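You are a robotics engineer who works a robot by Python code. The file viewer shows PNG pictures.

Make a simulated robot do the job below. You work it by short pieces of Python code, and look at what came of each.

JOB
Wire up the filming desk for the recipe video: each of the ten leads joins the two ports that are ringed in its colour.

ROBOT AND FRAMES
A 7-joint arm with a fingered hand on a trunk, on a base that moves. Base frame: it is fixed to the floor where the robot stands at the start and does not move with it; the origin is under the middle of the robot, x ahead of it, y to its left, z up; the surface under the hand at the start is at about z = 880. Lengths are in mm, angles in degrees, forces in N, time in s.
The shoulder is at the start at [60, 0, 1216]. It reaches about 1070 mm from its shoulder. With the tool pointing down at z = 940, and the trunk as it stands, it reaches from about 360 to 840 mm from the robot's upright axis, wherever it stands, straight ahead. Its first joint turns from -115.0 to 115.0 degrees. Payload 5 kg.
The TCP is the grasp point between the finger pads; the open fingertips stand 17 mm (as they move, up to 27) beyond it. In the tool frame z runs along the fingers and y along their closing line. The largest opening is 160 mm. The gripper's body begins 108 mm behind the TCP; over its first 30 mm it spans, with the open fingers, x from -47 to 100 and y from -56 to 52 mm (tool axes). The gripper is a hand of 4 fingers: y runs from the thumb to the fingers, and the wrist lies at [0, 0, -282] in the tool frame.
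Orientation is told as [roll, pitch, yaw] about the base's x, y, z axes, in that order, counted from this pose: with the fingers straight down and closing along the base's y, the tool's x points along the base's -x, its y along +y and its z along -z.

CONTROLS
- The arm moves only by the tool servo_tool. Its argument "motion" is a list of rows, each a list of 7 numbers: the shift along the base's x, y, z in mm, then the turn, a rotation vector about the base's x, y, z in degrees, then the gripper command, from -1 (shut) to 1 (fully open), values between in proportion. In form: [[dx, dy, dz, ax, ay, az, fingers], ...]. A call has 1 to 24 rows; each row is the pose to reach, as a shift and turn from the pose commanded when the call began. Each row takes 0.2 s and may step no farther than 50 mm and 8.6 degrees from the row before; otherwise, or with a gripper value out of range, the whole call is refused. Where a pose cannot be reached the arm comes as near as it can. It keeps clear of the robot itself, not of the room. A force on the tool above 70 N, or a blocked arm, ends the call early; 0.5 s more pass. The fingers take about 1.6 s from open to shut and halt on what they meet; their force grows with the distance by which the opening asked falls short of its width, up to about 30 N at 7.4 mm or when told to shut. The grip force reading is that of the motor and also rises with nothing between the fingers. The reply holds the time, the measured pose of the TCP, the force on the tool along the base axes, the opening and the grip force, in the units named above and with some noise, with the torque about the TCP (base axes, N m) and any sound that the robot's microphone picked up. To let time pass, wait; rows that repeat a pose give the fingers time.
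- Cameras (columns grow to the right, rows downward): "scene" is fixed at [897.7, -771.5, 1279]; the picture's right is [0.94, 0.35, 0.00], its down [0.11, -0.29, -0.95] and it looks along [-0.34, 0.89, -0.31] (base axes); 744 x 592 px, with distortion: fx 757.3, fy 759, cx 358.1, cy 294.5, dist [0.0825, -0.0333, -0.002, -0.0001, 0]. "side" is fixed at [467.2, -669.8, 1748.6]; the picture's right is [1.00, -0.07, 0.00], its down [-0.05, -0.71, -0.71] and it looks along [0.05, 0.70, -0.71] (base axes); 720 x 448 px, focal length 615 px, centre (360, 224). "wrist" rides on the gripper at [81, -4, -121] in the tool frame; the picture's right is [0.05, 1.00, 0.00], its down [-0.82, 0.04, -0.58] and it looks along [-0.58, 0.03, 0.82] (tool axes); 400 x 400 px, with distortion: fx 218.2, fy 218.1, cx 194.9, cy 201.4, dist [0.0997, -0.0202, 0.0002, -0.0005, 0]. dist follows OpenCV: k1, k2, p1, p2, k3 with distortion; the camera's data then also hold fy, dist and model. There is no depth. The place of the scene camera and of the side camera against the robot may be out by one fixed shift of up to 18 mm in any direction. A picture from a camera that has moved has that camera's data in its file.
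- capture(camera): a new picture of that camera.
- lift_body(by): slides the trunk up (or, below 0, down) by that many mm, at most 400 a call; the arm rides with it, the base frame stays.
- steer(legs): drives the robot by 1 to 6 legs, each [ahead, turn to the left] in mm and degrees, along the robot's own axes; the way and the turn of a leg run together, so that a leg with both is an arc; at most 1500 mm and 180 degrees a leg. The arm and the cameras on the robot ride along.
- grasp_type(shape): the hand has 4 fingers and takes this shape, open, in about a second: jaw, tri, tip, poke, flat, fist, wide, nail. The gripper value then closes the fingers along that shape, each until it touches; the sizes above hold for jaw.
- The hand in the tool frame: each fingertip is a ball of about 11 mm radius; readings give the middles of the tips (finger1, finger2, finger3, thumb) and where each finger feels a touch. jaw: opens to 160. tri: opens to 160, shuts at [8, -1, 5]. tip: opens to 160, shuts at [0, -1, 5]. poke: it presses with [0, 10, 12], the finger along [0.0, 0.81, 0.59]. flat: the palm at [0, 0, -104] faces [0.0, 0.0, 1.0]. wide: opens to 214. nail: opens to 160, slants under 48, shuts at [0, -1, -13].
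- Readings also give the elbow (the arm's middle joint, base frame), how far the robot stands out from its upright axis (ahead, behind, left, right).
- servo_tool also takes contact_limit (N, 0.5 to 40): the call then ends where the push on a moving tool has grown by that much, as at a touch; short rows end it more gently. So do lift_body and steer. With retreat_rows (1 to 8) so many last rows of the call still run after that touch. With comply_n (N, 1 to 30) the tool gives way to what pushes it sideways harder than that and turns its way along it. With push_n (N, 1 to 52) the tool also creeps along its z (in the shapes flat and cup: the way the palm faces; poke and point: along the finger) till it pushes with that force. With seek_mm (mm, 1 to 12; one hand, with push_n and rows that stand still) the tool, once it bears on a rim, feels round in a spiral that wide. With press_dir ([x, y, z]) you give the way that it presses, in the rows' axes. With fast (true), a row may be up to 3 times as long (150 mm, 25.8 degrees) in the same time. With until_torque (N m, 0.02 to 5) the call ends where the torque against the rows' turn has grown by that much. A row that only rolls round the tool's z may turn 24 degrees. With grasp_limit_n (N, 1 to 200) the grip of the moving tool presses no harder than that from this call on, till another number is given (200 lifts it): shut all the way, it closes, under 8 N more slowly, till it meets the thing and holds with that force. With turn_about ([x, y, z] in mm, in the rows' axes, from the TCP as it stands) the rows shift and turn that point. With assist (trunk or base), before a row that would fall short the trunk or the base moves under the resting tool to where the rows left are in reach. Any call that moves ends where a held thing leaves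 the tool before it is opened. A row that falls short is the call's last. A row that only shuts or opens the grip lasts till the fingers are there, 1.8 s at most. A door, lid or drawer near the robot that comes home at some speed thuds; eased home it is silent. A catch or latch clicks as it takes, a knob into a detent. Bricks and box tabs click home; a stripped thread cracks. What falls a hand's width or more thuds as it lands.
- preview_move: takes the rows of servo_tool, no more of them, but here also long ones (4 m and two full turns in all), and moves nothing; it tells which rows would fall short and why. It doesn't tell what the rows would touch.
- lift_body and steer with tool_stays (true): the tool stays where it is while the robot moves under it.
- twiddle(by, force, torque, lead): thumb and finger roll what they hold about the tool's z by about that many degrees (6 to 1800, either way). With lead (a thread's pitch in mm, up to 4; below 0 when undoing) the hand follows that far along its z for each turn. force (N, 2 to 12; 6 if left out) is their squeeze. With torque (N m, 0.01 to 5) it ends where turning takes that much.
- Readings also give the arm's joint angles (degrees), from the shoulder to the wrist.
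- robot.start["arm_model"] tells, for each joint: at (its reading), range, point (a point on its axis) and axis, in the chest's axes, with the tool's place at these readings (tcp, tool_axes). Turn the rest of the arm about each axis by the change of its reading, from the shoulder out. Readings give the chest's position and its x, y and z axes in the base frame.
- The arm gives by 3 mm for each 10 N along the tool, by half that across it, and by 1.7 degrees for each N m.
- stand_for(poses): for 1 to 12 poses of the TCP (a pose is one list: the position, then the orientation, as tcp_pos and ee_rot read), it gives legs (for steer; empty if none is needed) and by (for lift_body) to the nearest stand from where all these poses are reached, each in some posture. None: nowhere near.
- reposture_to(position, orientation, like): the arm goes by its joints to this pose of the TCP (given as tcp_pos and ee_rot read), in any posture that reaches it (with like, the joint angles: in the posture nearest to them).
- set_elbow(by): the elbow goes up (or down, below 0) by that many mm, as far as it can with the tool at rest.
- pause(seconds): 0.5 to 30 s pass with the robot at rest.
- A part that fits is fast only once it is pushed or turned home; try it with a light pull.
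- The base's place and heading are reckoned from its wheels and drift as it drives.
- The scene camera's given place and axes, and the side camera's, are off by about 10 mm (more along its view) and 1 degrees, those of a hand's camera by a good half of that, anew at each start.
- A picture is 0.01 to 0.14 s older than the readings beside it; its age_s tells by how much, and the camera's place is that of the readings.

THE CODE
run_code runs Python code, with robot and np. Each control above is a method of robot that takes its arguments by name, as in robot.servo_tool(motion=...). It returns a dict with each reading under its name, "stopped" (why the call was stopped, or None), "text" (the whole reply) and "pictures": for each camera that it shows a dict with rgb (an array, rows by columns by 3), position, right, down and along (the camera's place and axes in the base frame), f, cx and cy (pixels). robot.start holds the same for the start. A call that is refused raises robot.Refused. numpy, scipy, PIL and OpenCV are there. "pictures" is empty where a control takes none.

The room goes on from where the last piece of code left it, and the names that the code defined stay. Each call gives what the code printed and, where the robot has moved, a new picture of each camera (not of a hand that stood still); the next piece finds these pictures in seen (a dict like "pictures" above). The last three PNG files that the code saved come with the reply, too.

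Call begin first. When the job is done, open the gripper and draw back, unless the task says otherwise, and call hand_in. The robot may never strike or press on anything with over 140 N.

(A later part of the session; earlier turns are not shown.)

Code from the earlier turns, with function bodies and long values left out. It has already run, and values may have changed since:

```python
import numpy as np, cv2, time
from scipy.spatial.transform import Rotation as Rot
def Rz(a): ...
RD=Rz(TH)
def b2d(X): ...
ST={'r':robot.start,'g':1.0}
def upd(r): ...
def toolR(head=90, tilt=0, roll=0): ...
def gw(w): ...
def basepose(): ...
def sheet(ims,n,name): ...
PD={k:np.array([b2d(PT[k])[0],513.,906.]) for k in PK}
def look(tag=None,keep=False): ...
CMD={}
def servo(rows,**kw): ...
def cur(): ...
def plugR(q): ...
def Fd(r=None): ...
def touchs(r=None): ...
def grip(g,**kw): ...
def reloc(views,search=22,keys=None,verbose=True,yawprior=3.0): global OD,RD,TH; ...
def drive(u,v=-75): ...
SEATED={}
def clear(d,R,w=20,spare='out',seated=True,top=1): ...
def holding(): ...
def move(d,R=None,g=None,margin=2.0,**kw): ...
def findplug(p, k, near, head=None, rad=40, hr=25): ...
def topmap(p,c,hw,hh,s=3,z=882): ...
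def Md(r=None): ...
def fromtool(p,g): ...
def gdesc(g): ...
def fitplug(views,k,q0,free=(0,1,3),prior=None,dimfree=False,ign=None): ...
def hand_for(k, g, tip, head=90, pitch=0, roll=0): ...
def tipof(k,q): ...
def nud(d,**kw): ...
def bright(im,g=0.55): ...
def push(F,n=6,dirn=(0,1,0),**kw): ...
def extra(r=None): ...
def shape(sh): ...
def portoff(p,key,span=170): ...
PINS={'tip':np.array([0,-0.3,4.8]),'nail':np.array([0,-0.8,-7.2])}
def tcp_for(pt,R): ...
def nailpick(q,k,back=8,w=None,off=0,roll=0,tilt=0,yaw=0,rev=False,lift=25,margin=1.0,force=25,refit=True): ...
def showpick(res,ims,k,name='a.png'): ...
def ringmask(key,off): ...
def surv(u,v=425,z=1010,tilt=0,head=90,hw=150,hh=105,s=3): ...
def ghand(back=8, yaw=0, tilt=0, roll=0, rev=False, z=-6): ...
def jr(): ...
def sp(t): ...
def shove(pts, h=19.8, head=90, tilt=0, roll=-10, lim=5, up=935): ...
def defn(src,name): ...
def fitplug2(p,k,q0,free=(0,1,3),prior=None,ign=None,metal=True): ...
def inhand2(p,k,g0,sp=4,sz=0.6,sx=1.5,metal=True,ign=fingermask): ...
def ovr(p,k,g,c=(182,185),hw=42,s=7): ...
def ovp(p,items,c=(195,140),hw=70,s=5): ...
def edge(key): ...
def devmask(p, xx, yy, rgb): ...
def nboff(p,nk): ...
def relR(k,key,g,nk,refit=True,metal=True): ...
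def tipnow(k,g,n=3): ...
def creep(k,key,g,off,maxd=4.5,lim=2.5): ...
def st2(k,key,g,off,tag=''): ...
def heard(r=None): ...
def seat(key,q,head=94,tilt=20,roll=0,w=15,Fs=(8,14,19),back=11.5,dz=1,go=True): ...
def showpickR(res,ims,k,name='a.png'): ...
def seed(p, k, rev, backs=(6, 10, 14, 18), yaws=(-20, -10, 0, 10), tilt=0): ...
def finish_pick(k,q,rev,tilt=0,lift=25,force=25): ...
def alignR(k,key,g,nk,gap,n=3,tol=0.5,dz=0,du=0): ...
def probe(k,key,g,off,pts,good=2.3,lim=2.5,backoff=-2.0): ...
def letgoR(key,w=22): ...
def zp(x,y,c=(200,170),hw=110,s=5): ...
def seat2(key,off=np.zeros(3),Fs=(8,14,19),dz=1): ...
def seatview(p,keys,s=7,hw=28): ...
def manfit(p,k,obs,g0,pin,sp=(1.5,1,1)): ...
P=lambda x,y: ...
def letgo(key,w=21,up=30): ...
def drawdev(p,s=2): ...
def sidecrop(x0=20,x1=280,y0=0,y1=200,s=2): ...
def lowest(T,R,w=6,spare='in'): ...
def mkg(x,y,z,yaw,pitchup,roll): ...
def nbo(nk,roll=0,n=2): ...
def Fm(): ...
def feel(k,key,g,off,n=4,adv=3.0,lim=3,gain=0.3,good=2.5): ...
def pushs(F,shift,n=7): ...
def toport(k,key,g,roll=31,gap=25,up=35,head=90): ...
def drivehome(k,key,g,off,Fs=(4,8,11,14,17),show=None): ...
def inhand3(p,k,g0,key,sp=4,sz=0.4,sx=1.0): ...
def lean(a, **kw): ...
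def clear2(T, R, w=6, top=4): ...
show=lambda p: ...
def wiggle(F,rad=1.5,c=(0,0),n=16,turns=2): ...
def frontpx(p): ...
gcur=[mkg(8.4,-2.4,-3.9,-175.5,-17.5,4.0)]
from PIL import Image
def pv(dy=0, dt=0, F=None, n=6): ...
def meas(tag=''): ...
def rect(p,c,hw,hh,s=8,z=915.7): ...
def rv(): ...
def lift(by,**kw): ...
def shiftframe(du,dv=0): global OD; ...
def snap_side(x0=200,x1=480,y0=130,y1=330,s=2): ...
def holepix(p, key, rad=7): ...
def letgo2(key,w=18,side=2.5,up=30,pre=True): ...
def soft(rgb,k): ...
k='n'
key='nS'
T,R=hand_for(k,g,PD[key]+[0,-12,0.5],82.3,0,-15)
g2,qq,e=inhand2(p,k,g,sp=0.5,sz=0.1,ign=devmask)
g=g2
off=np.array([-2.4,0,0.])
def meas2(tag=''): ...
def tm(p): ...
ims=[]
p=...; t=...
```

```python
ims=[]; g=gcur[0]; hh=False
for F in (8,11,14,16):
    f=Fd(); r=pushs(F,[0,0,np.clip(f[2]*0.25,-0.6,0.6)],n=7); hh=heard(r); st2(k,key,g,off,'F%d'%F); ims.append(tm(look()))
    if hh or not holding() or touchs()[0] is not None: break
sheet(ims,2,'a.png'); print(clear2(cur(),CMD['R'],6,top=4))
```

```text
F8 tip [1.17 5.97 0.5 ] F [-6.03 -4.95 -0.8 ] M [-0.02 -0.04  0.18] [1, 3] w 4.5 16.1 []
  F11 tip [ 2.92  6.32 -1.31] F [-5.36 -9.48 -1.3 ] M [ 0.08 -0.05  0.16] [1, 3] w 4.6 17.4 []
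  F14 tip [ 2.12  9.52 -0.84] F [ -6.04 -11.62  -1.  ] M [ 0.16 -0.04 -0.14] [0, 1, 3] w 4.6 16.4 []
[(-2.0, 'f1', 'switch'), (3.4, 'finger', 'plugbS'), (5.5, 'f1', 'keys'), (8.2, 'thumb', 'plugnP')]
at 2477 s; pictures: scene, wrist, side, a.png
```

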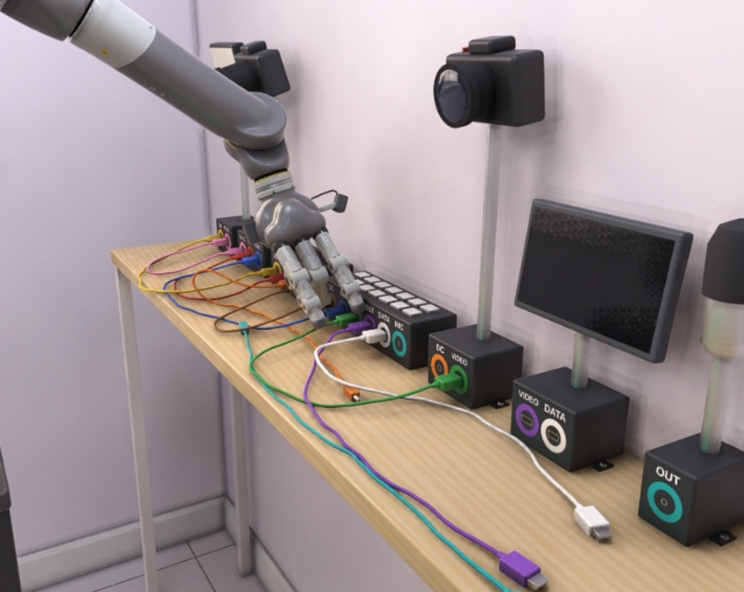

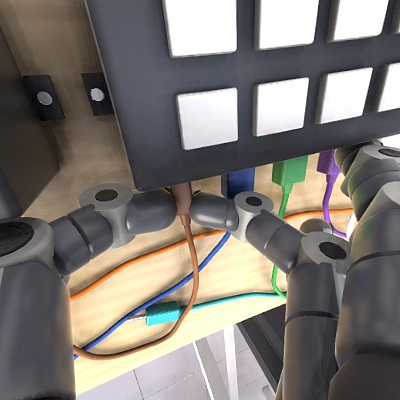

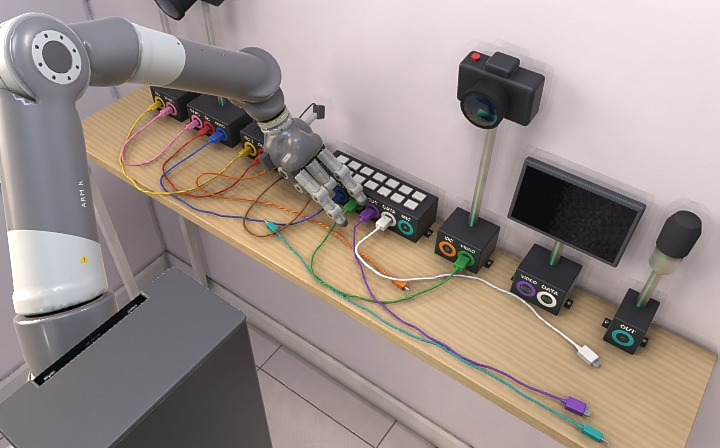

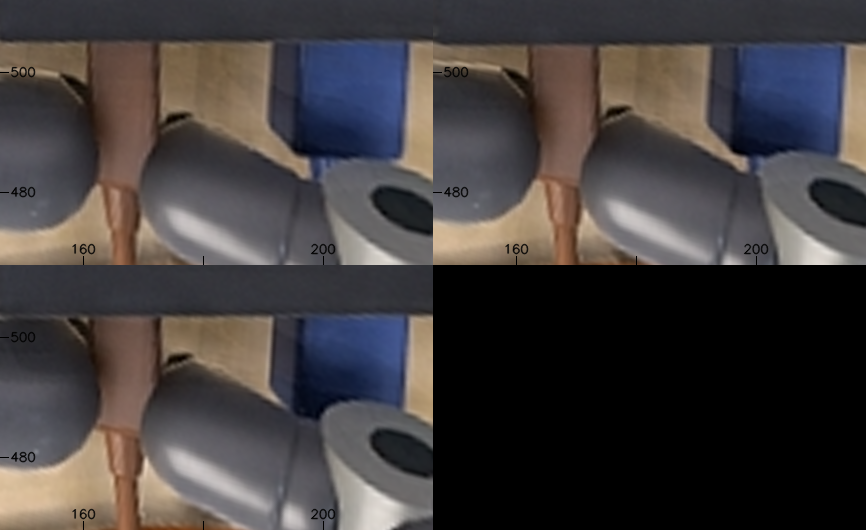

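```python
def pvp(dy,F,n=7,shift=(0,0,0)):
    c=cur(); pt=c+RD.T@CMD['R']@PINS['nail']; rows=[]
    for i in range(n):
        a=min(1,(i+1)/3); Ra=Rz(dy*a); s=pt+Ra@(c-pt)-c+np.array(shift)*a
        rows.append(list(RD@s)+list(Rot.from_matrix(RD@Ra@RD.T).as_rotvec(degrees=True))+[ST['g']])
    return servo(rows,push_n=F,press_dir=[float(v) for v in RD@np.array([0,1.,0])])
ims=[]
r=pvp(-1.5,14,shift=(0,0,-0.3)); hh=heard(r); st2(k,key,g,off,'y'); ims.append(tm(look()))
if not hh and touchs()[0] is None:
    r=push(17,n=7); hh=heard(r); st2(k,key,g,off,'17'); ims.append(tm(look()))
sheet(ims,2,'a.png')
```

```text
y tip [ 2.92 10.22 -1.21] F [ -6.27 -12.73  -0.9 ] M [ 0.17 -0.12 -0.03] [0, 1, 3] w 4.6 16.9 ['heard: snap']
at 2478 s; pictures: scene, wrist, side, a.png
```

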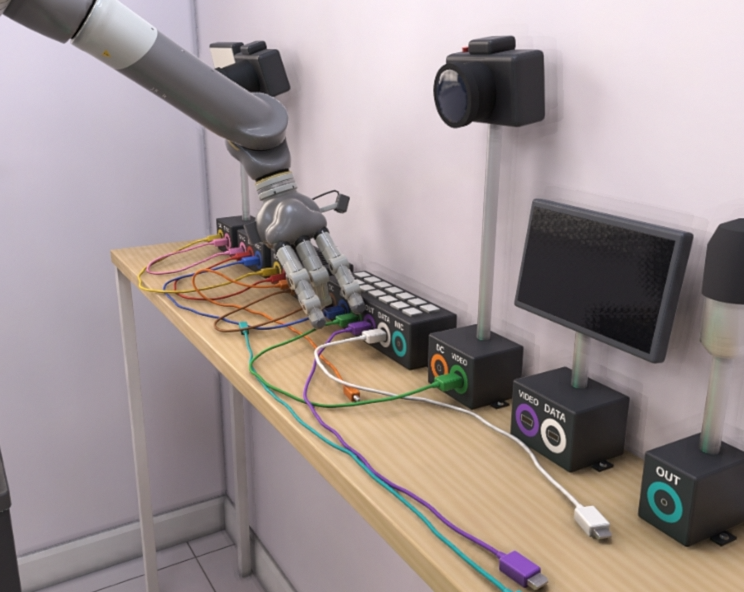

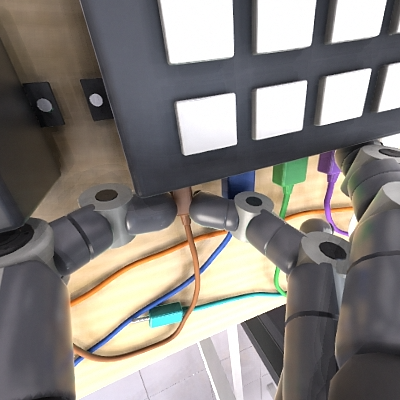

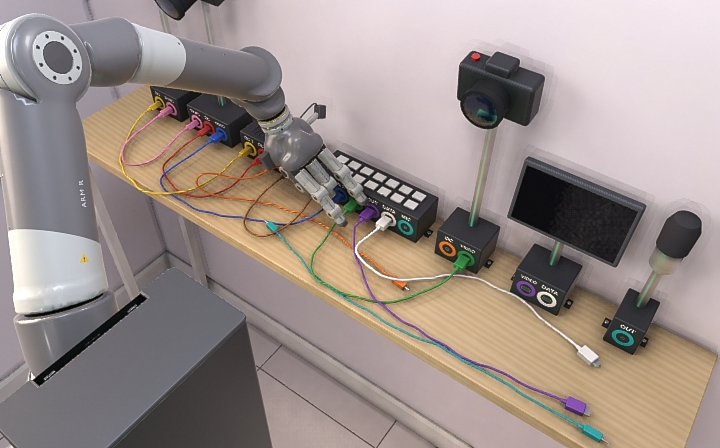

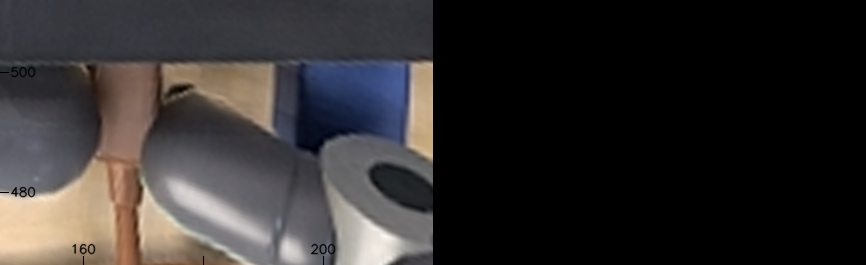

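```python
def letgo3(key,sgn=-1,w=17.5):
    push(2,n=5); grip(-1,grasp_limit_n=5); nud([2.5*sgn,0,0],step=1); print(Fd())
    servo([list(RD@np.array([-s*sgn,0,0]))+[0,0,0,gw(w_)] for s,w_ in ((-0.5,8),(-1,11),(-2,14),(-2.5,w),(-2.5,w))],grasp_limit_n=200); print(Fd(),touchs(),ST['r']['grip_width'],extra())
    z=RD.T@CMD['R'][:,2]; nud(-z*10+[sgn,-2,0],step=3); print(Fd(),touchs()); nud(-z*25+[0,-6,0],step=6); print(Fd()); SEATED[key]=1
letgo3(key)
def facecheck(u,hw=60,z=945):
    move([u,428,z],toolR(-90,-5,0)); p=look(); return np.array(bright(topmap(p,(u,497),hw,22,s=8,z=915.7),0.7))
ims=[facecheck(190),facecheck(63)]
sheet(ims,1,'a.png')
```

```text
[-1.92 -5.02 -0.5 ]
[-0.41  0.18  0.4 ] None 17.6 []
[-0.04  0.36 -0.1 ] None
[0.  0.  0.3]
SHORT 6.0 0.4
at 2489 s; pictures: scene, wrist, side, a.png
```

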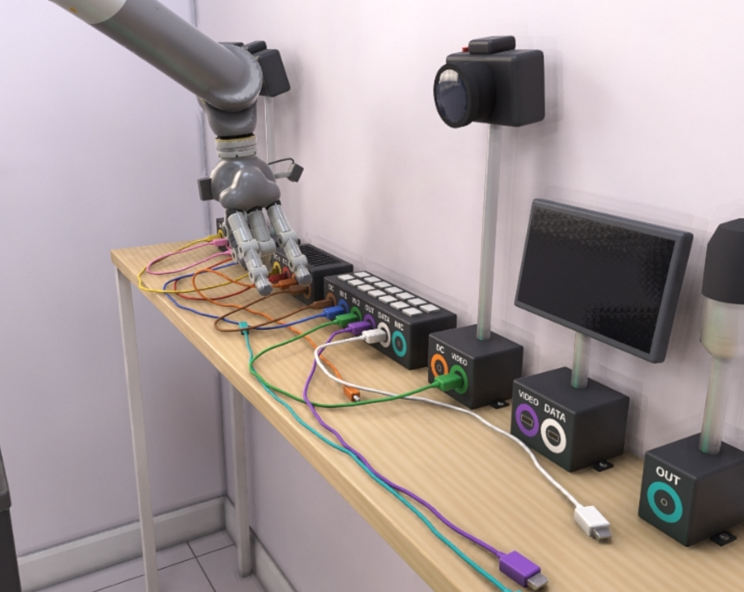

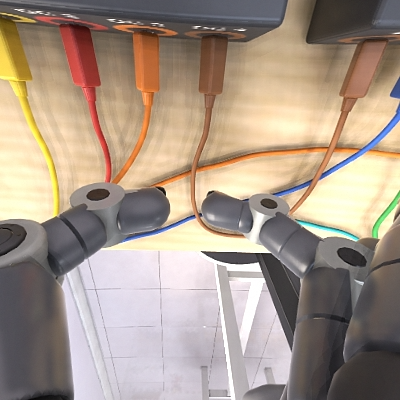

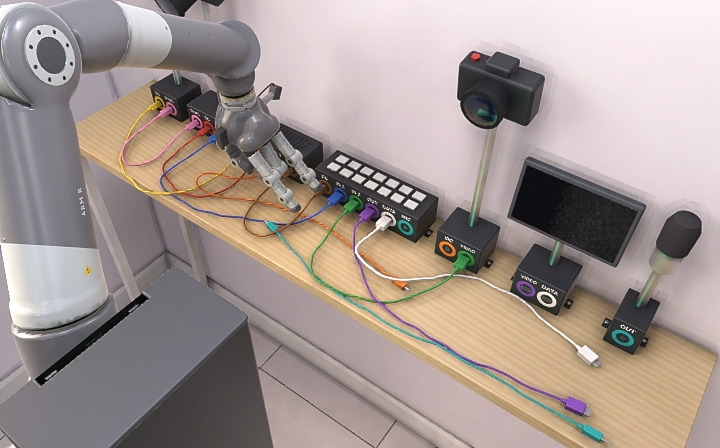

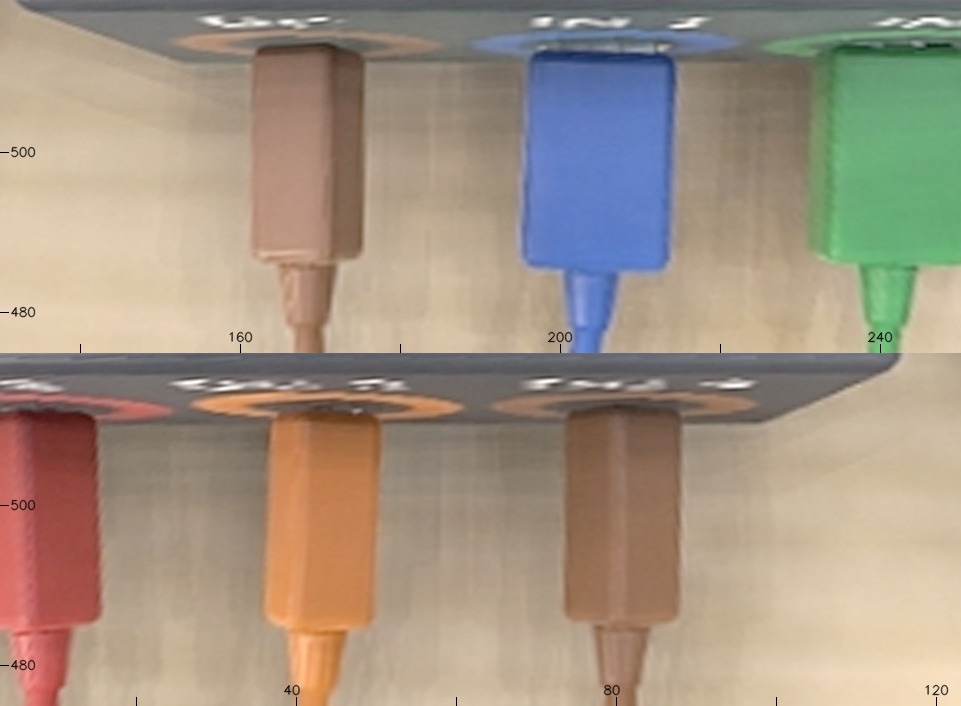

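```python
move([260,395,1005],toolR(-90,0,0)); move([280,395,1005],toolR(0,0,0)); move([280,395,1005],toolR(90,0,0))
for w in (24,17,12,8,5,2,0):
    grip(gw(w)); r=upd(robot.pause(seconds=0.5)); print(w,r['grip_width'],r['finger_force'],r['fingertips'])
grip(1.0)
drive(600); p,im=surv(540,v=415,z=1010,hw=190,hh=110,s=3); Image.fromarray(im).save('a.png')
drive(800); p,im=surv(720,v=415,z=1000,hw=170,hh=110,s=3); Image.fromarray(im).save('b.png')
for kk,near,h in (('v',(761,372),6),('w',(742,459),-22),('t',(798,344),0)): print(findplug(p,kk,near,h,rad=20,hr=25))
```

```text
SHORT 4.4 0.4
SHORT 5.3 0.5
24 22.6 0.0 [[30.2, 124.9, -14.4], [0.1, 22.2, -12.1], [-30.1, 122.3, -11.6], [-0.6, -24.5, -14.4]]
17 16.7 0.1 [[30.0, 125.2, -14.1], [0.4, 18.6, -11.9], [-30.2, 125.4, -15.1], [-0.3, -21.5, -14.2]]
12 11.0 0.0 [[29.1, 124.8, -14.8], [0.1, 16.3, -12.5], [-29.7, 124.2, -15.2], [0.1, -19.1, -14.0]]
8 7.7 0.1 [[29.9, 121.9, -11.8], [0.5, 13.9, -12.5], [-29.6, 122.7, -13.2], [0.0, -16.6, -14.4]]
5 5.2 0.0 [[30.2, 124.2, -14.9], [0.0, 12.9, -12.6], [-29.7, 122.2, -12.7], [0.1, -15.0, -13.9]]
2 0.2 29.9 [[29.7, 107.1, -1.8], [0.0, 7.0, -13.1], [-30.2, 105.2, -0.6], [1.3, -10.1, -15.2]]
0 0.2 30.3 [[29.6, 95.3, 5.0], [0.0, 7.0, -13.1], [-30.4, 94.1, 4.5], [0.0, -8.6, -14.7]]
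reloc [2.61 0.51 0.17] ['oC', 'vM', 'wM'] rms 0.03 base [600.25 -82.   179.33]
reloc [ 2.49 -1.    0.02] ['vM', 'wM', 'tM'] rms 0.34 base [797.99 -72.14 182.11]
(array([760.56, 370.51, 885.45,   7.45,   0.  ,   0.  ]), 0.14205608721896332, np.float32(0.94352615))
(array([742.42, 467.45, 885.45, -16.28,   0.  ,   0.  ]), 0.18592575421858493, np.float32(0.70649296))
(array([797.01, 343.86, 885.7 ,  -0.  ,   0.  ,   0.  ]), 0.1588692108202742, np.float32(0.9543535))
at 2512 s; pictures: scene, wrist, side, a.png, b.png
```

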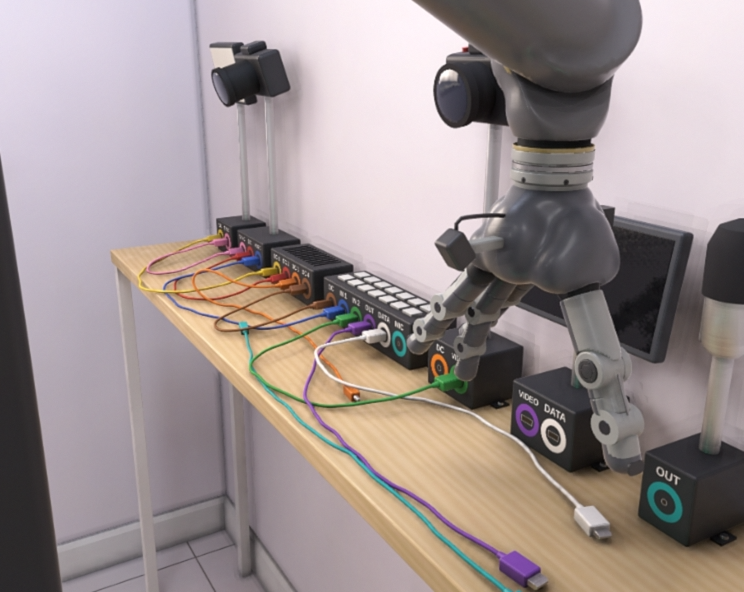

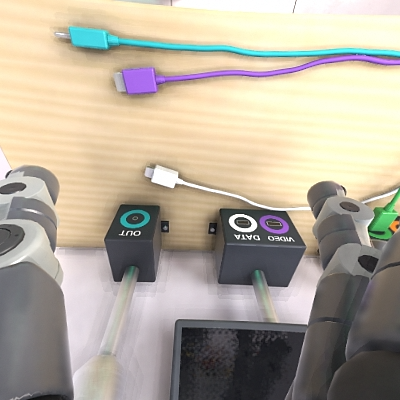

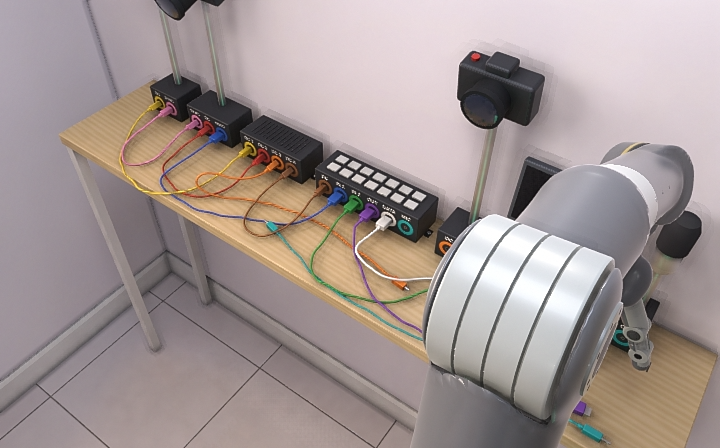

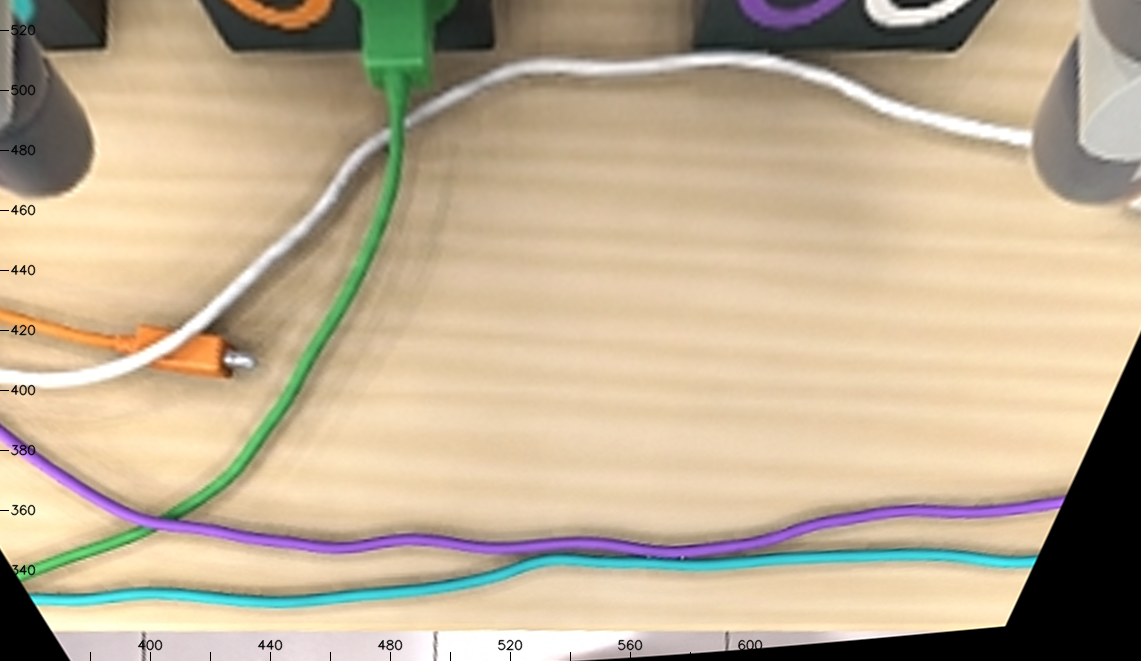

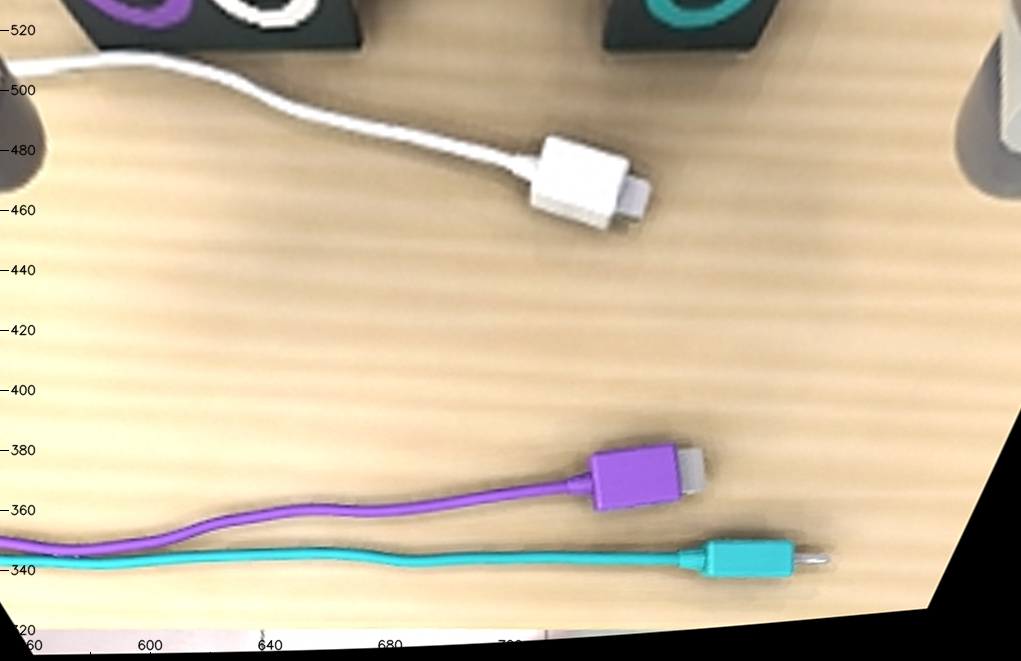

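```python
move([770,380,965],toolR(90,0,0)); 
shove([(764,346),(763,358),(758,376)],h=19.8,head=90,tilt=0,roll=-10)
shape('nail'); p,im=surv(740,v=400,z=985,hw=110,hh=100,s=4); Image.fromarray(im).save('a.png')
q,e,sc=findplug(p,'v',(758,392),35,rad=25,hr=45); print(q,e,sc)
```

```text
down: ball [763.53 346.55  21.35] False
    [764.01 358.88  22.42] [-0.82 -0.42  0.1 ] None
    [759.74 376.29  20.42] [-0.12  0.29  1.4 ] None
reloc [ 0.46 -0.03 -0.02] ['vM', 'wM', 'tM'] rms 0.4 base [797.59 -72.05 182.13]
[756.14 394.24 885.45  17.51   0.     0.  ] 0.19087871446092022 0.93256086
at 2524 s; pictures: scene, wrist, side, a.png
```

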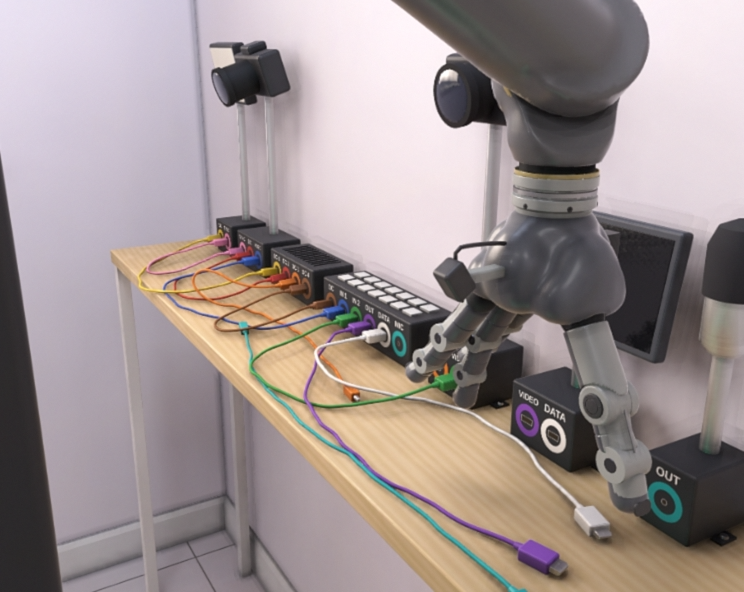

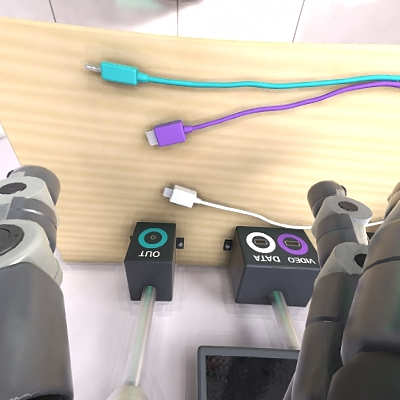

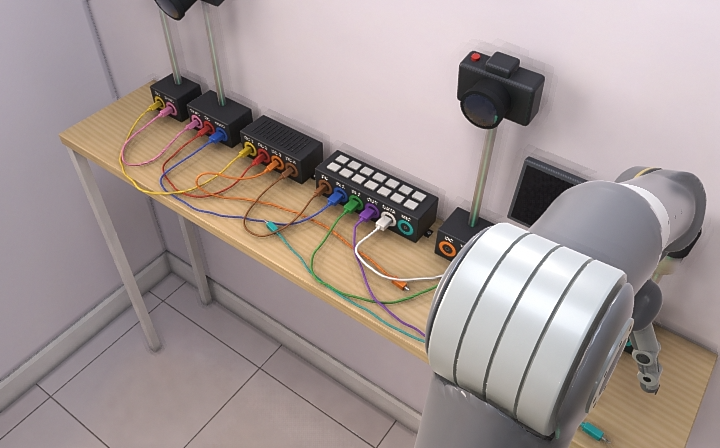

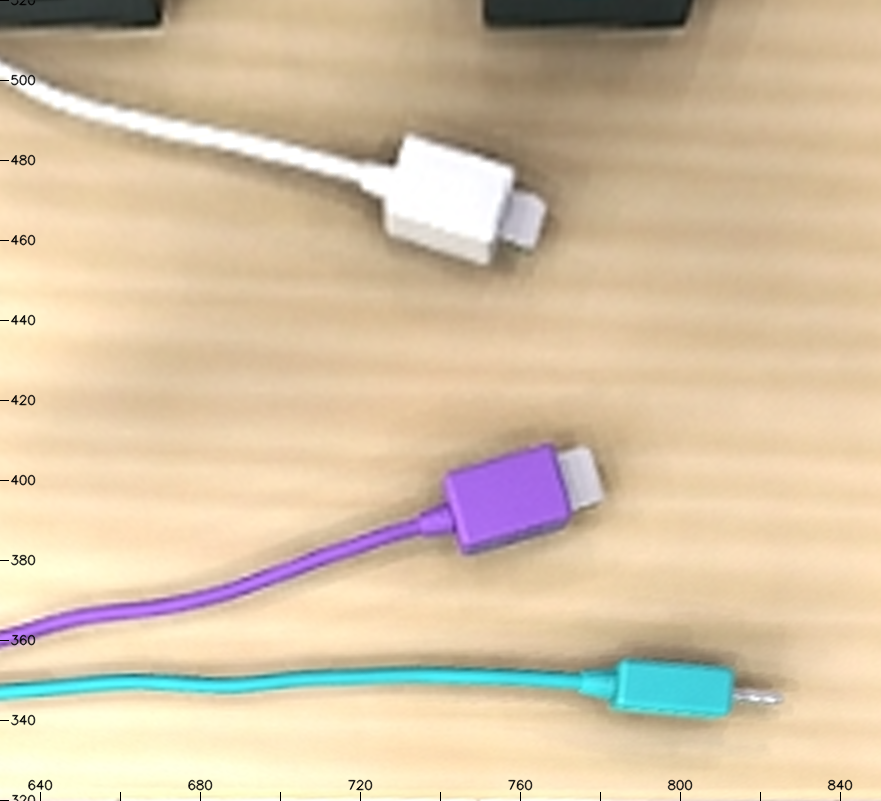

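```python
k='v'; key='vM'; qv=q.copy()
R=toolR(qv[3]+12,14,2.5); T=tcp_for(qv[:3]+plugR(qv)@[-8,0,0],R); print(clear(T,R,31,'out',top=3))
grip(gw(31),grasp_limit_n=200); move([750,375,965],toolR(90,0,0)); move([748,385,962],R)
res,ims=nailpick(qv,'v',back=8,w=31,off=0,roll=2.5,tilt=14,yaw=12,rev=False,force=22,lift=25,cmd=6.5)
showpick(res,ims,'v'); print(ST['r']['fingertips'],ST['r']['finger_force'])
```

```text
[(18.7, 'f1', 'mon'), (30.8, 'f3', 'mic'), (61.7, 'f3', 'pole4')]
SHORT 5.6 0.3
refit [-0.98 -0.49] -0.3 0.19
down [749.68 392.78 882.5 ] F [-1.26  0.25  3.1 ] tips [13.22 15.1  29.23 14.36] [None, None, None, -54.9]
shut 13.7 22.3 [[31.9, 111.9, 2.8], [0.8, 9.0, -6.5], None, [-0.7, -10.7, -6.0]]
on desk: centre(tool) [-6.3  -1.83  0.7 ] yaw -1.4 pitchup -13.8 roll -3.6 0.16
lifted : centre(tool) [-4.32 -0.95  1.16] yaw -0.9 pitchup -14.3 roll -1.5 0.15 w 10.0 [None, [0.8, 8.3, -3.6], None, [-0.5, -10.4, -2.0]]
[[30.3, 103.6, 1.2], [0.2, 16.0, -12.1], [-30.0, 94.8, 4.3], [-0.3, -18.6, -12.7]] 14.9
at 2541 s; pictures: scene, wrist, side, a.png
```

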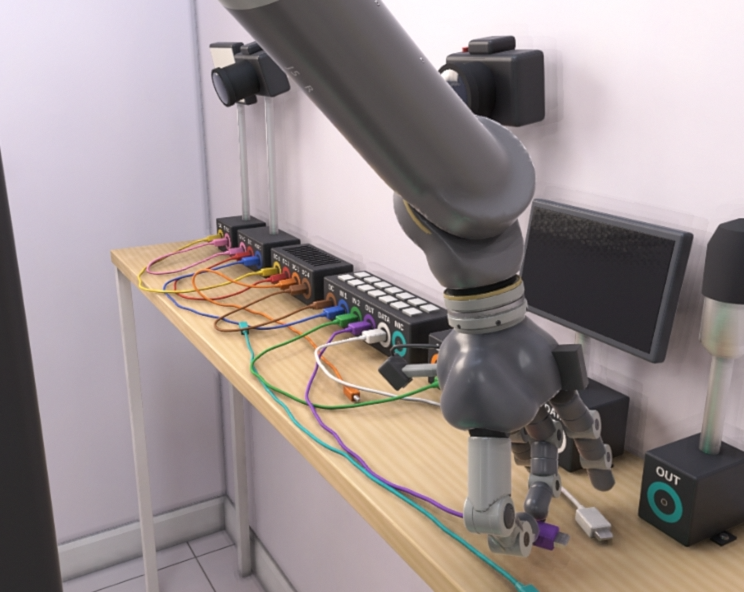

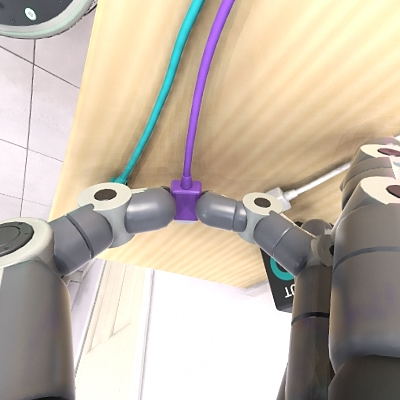

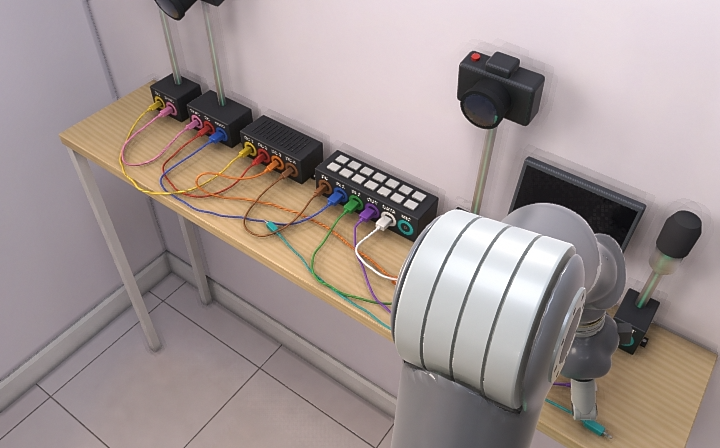

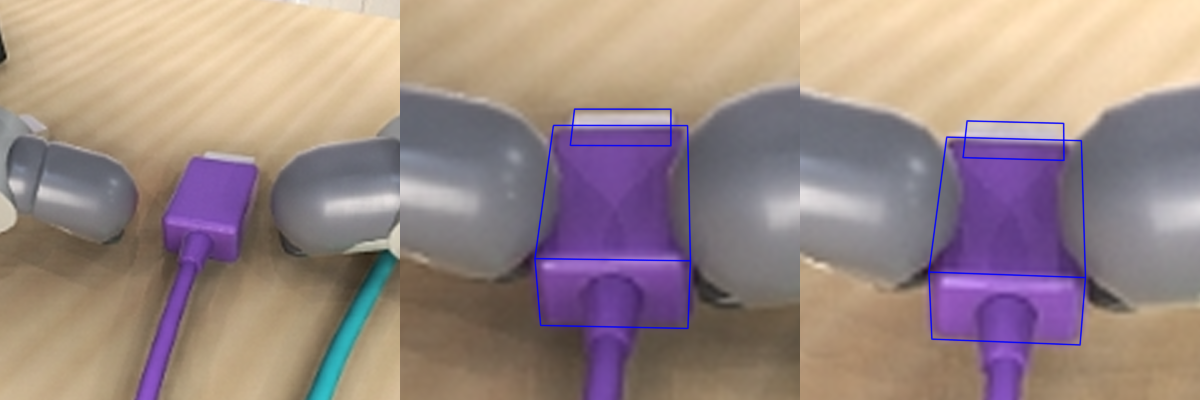

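```python
g=res[1]
R=toolR(75,8,10); T=tcp_for([700,412,900],R); print(lowest(T,R))
move([745,392,915],step=4); move([T[0],T[1],915],R,step=6,astep=4); print(holding())
print(lowest([T[0],T[1],889],R),fromtool(look(),g))
r=move([T[0],T[1],884],step=1.5,contact_limit=2.5,quiet=True,margin=None); print(b2d(r['tcp_pos']),Fd(),touchs(),fromtool(look(),g))
grip(gw(30),grasp_limit_n=200); nud([0,0,30],step=8); print(extra())
move([700,405,965],toolR(90,0,0),g=gw(60)); p=look(); q,e,sc=findplug(p,'v',(702,420),75,rad=25,hr=45); print(q,e,sc)
Image.fromarray(topmap(p,(690,420),110,100,s=4)).save('a.png')
```

```text
(np.float64(12.0), 'thumb')
True
(np.float64(7.9), 'thumb') [702.15 419.05 914.84  75.28  -6.44   8.96]
[699.13 411.89 889.7 ] [ 0.57 -0.83  1.3 ] [None, [0.9, 9.4, -3.4], None, [1.5, -10.1, -2.0]] [700.87 416.98 888.93  75.19  -6.33   8.89]
[]
[703.63 419.59 885.45  61.37   0.     0.  ] 0.16438065436039798 0.92569524
at 2554 s; pictures: scene, wrist, side, a.png
```

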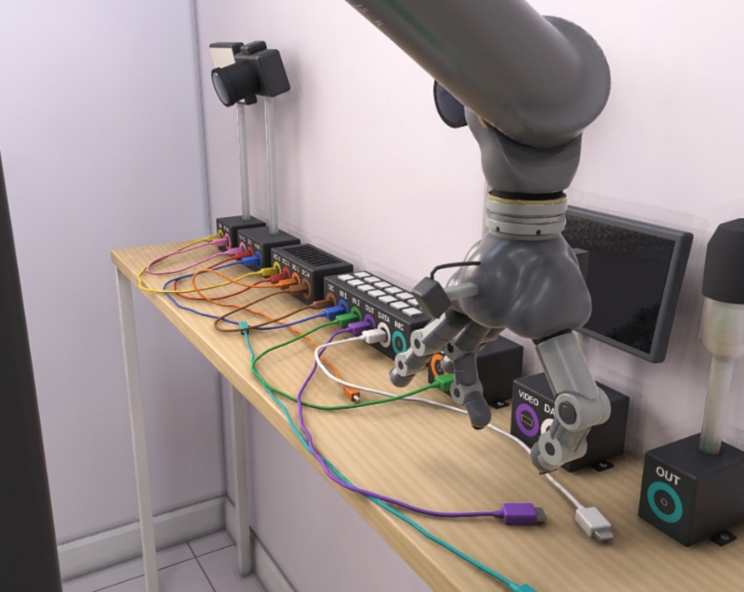

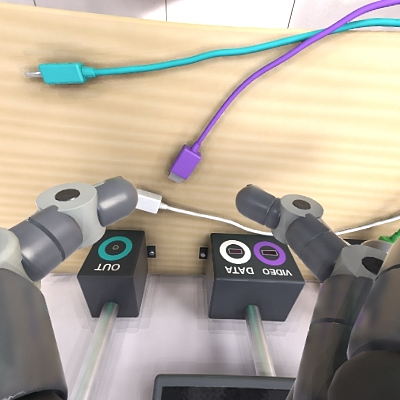

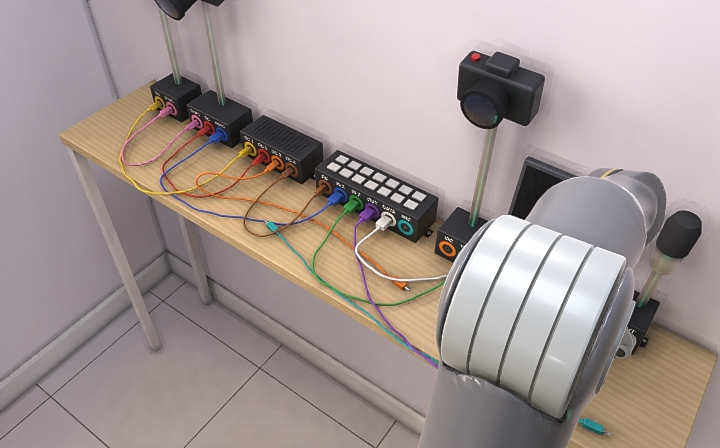

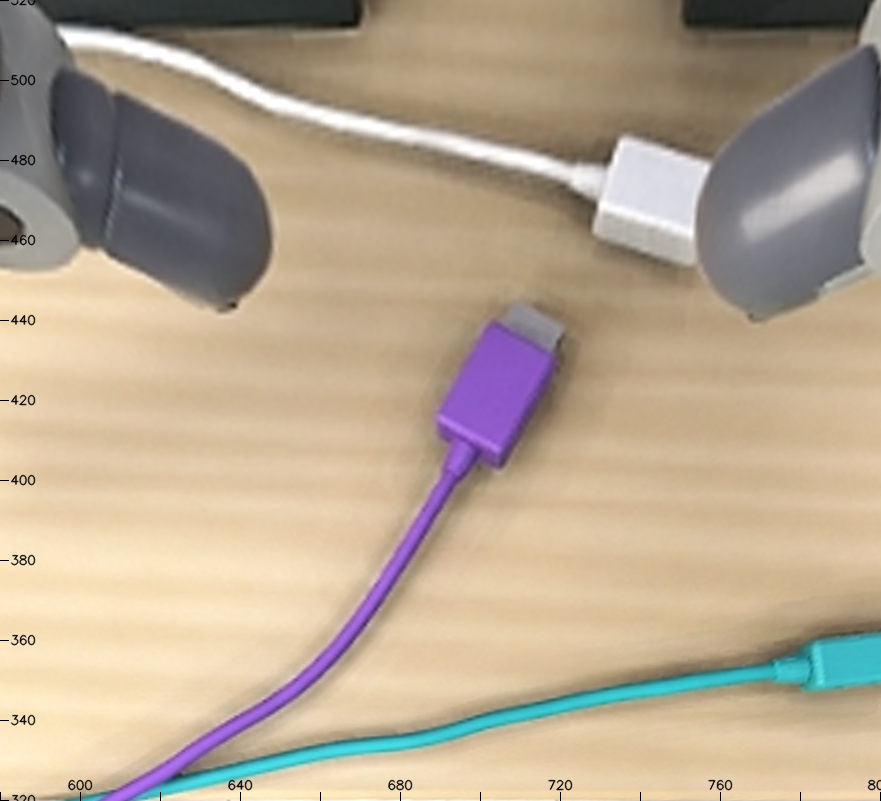

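```python
qv=q.copy()
grip(gw(31),grasp_limit_n=200)
res,ims=nailpick(qv,'v',back=9,w=31,off=0,roll=2.5,tilt=12,yaw=12,rev=False,force=22,lift=25)
showpick(res,ims,'v'); print(ST['r']['fingertips'],ST['r']['finger_force'])
```

```text
SHORT 5.2 0.4
refit [0.62 0.38] 0.5 0.2
SHORT 4.2 0.5
down [697.31 415.45 879.5 ] F [ 0.4  -0.32  2.9 ] tips [12.95 12.2  24.73 12.15] [None, None, None, -21.0]
shut 14.4 21.5 [[31.7, 118.1, -0.7], [3.0, 8.3, -8.3], None, [-2.9, -12.7, -9.9]]
on desk: centre(tool) [-9.38 -3.7  -3.73] yaw -9.0 pitchup -11.3 roll -4.5 0.15
lifted : centre(tool) [-8.73 -3.43 -3.63] yaw -9.3 pitchup -10.8 roll -2.3 0.14 w 12.9 [None, [1.1, 7.3, -12.5], None, [-1.7, -12.0, -10.9]]
[[29.9, 96.6, 4.1], [-0.1, 15.8, -11.8], [-29.6, 96.4, 4.2], [0.6, -20.8, -14.0]] 10.1
at 2567 s; pictures: scene, wrist, side, a.png
```

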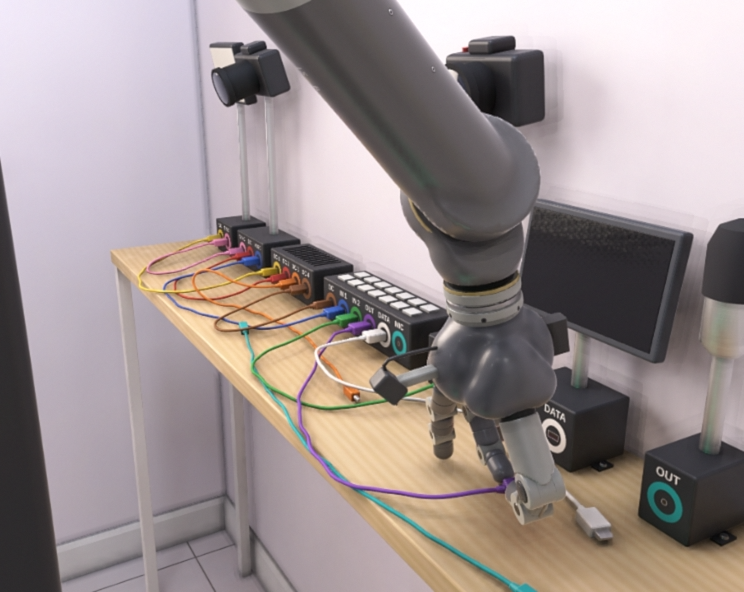

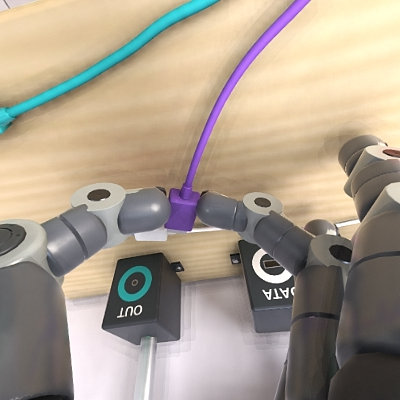

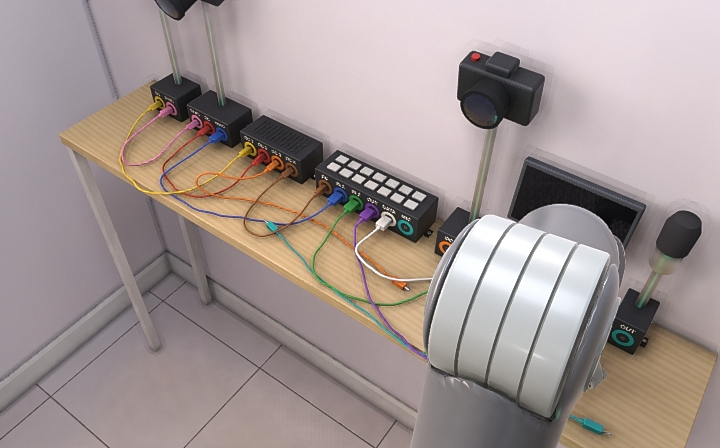

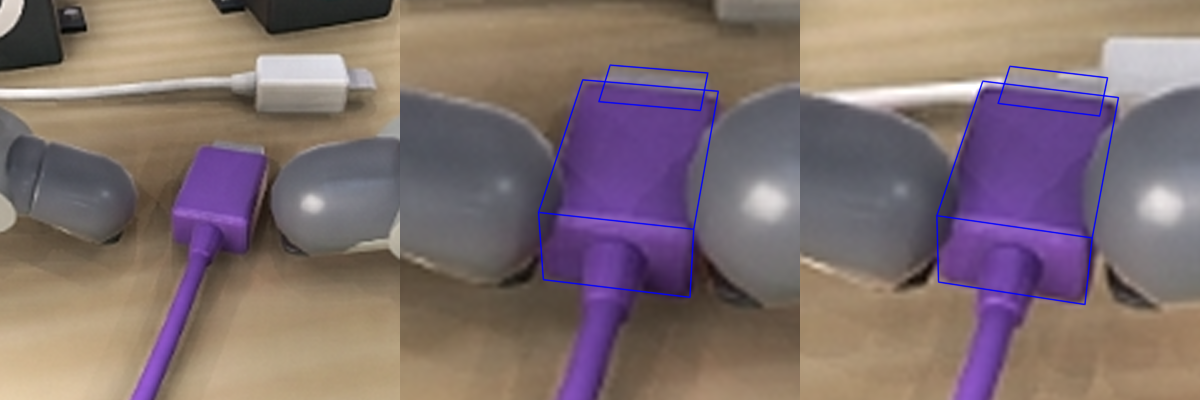

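```python
g=res[1]; nud([0,0,10])
def f3pos(T,R): return T+RD.T@R@np.array([-30,96.3,4.2])
for hd in (90,92,94):
    for dep in (0,5):
        T,R=hand_for(k,g,PD[key]+[0,dep,0],hd,0,1.5); print(hd,dep,f3pos(T,R).round(1),clear2(T,R,13,top=3))
print(basepose())
move([560,410,950],toolR(95,5,2),step=12); p=look(); reloc(p,search=6)
q0=np.r_[PD['gC']-[0,14,0],90,0,0]; qg,e,_=fitplug([p],'g',q0,free=(0,1,3),ign=ringmask('gC',np.zeros(3))); print(qg-q0,e,portoff(p,'vM'))
Image.fromarray(drawdev(p)).save('a.png'); Image.fromarray(np.array(topmap(p,(550,490),80,35,s=6,z=915.5))).save('b.png')
```

```text
90 0 [504.7 496.4 909.8] [(-2.3, 'f3', 'pluggC'), (5.8, 'f3', 'cam2'), (7.4, 'f3', 'srgC')]
90 5 [504.7 501.4 909.8] [(-2.3, 'f3', 'pluggC'), (0.8, 'f3', 'cam2'), (7.5, 'f1', 'desk')]
92 0 [505.4 492.8 909.8] [(-1.7, 'f3', 'pluggC'), (6.2, 'f3', 'srgC'), (7.5, 'f1', 'desk')]
92 5 [505.4 497.8 909.8] [(-1.7, 'f3', 'pluggC'), (4.3, 'f3', 'cam2'), (7.5, 'f1', 'desk')]
94 0 [506.1 489.3 909.8] [(-0.9, 'f3', 'pluggC'), (5.7, 'f3', 'srgC'), (7.5, 'f1', 'desk')]
94 5 [506.1 494.3 909.8] [(-0.9, 'f3', 'pluggC'), (6.2, 'thumb', 'mon'), (7.5, 'f1', 'desk')]
(np.float64(797.5855272034717), np.float64(-72.0500495948593), np.float64(182.1283234063018))
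reloc [1.58 0.65 0.12] ['oC', 'gC', 'vM'] rms 0.19 base [794.8  -73.27 182.01]
[ 1.11 12.61  0.    7.11  0.    0.  ] 0.4451151242916264 [-0.34 -0.05  0.  ]
at 2570 s; pictures: scene, wrist, side, a.png, b.png
```

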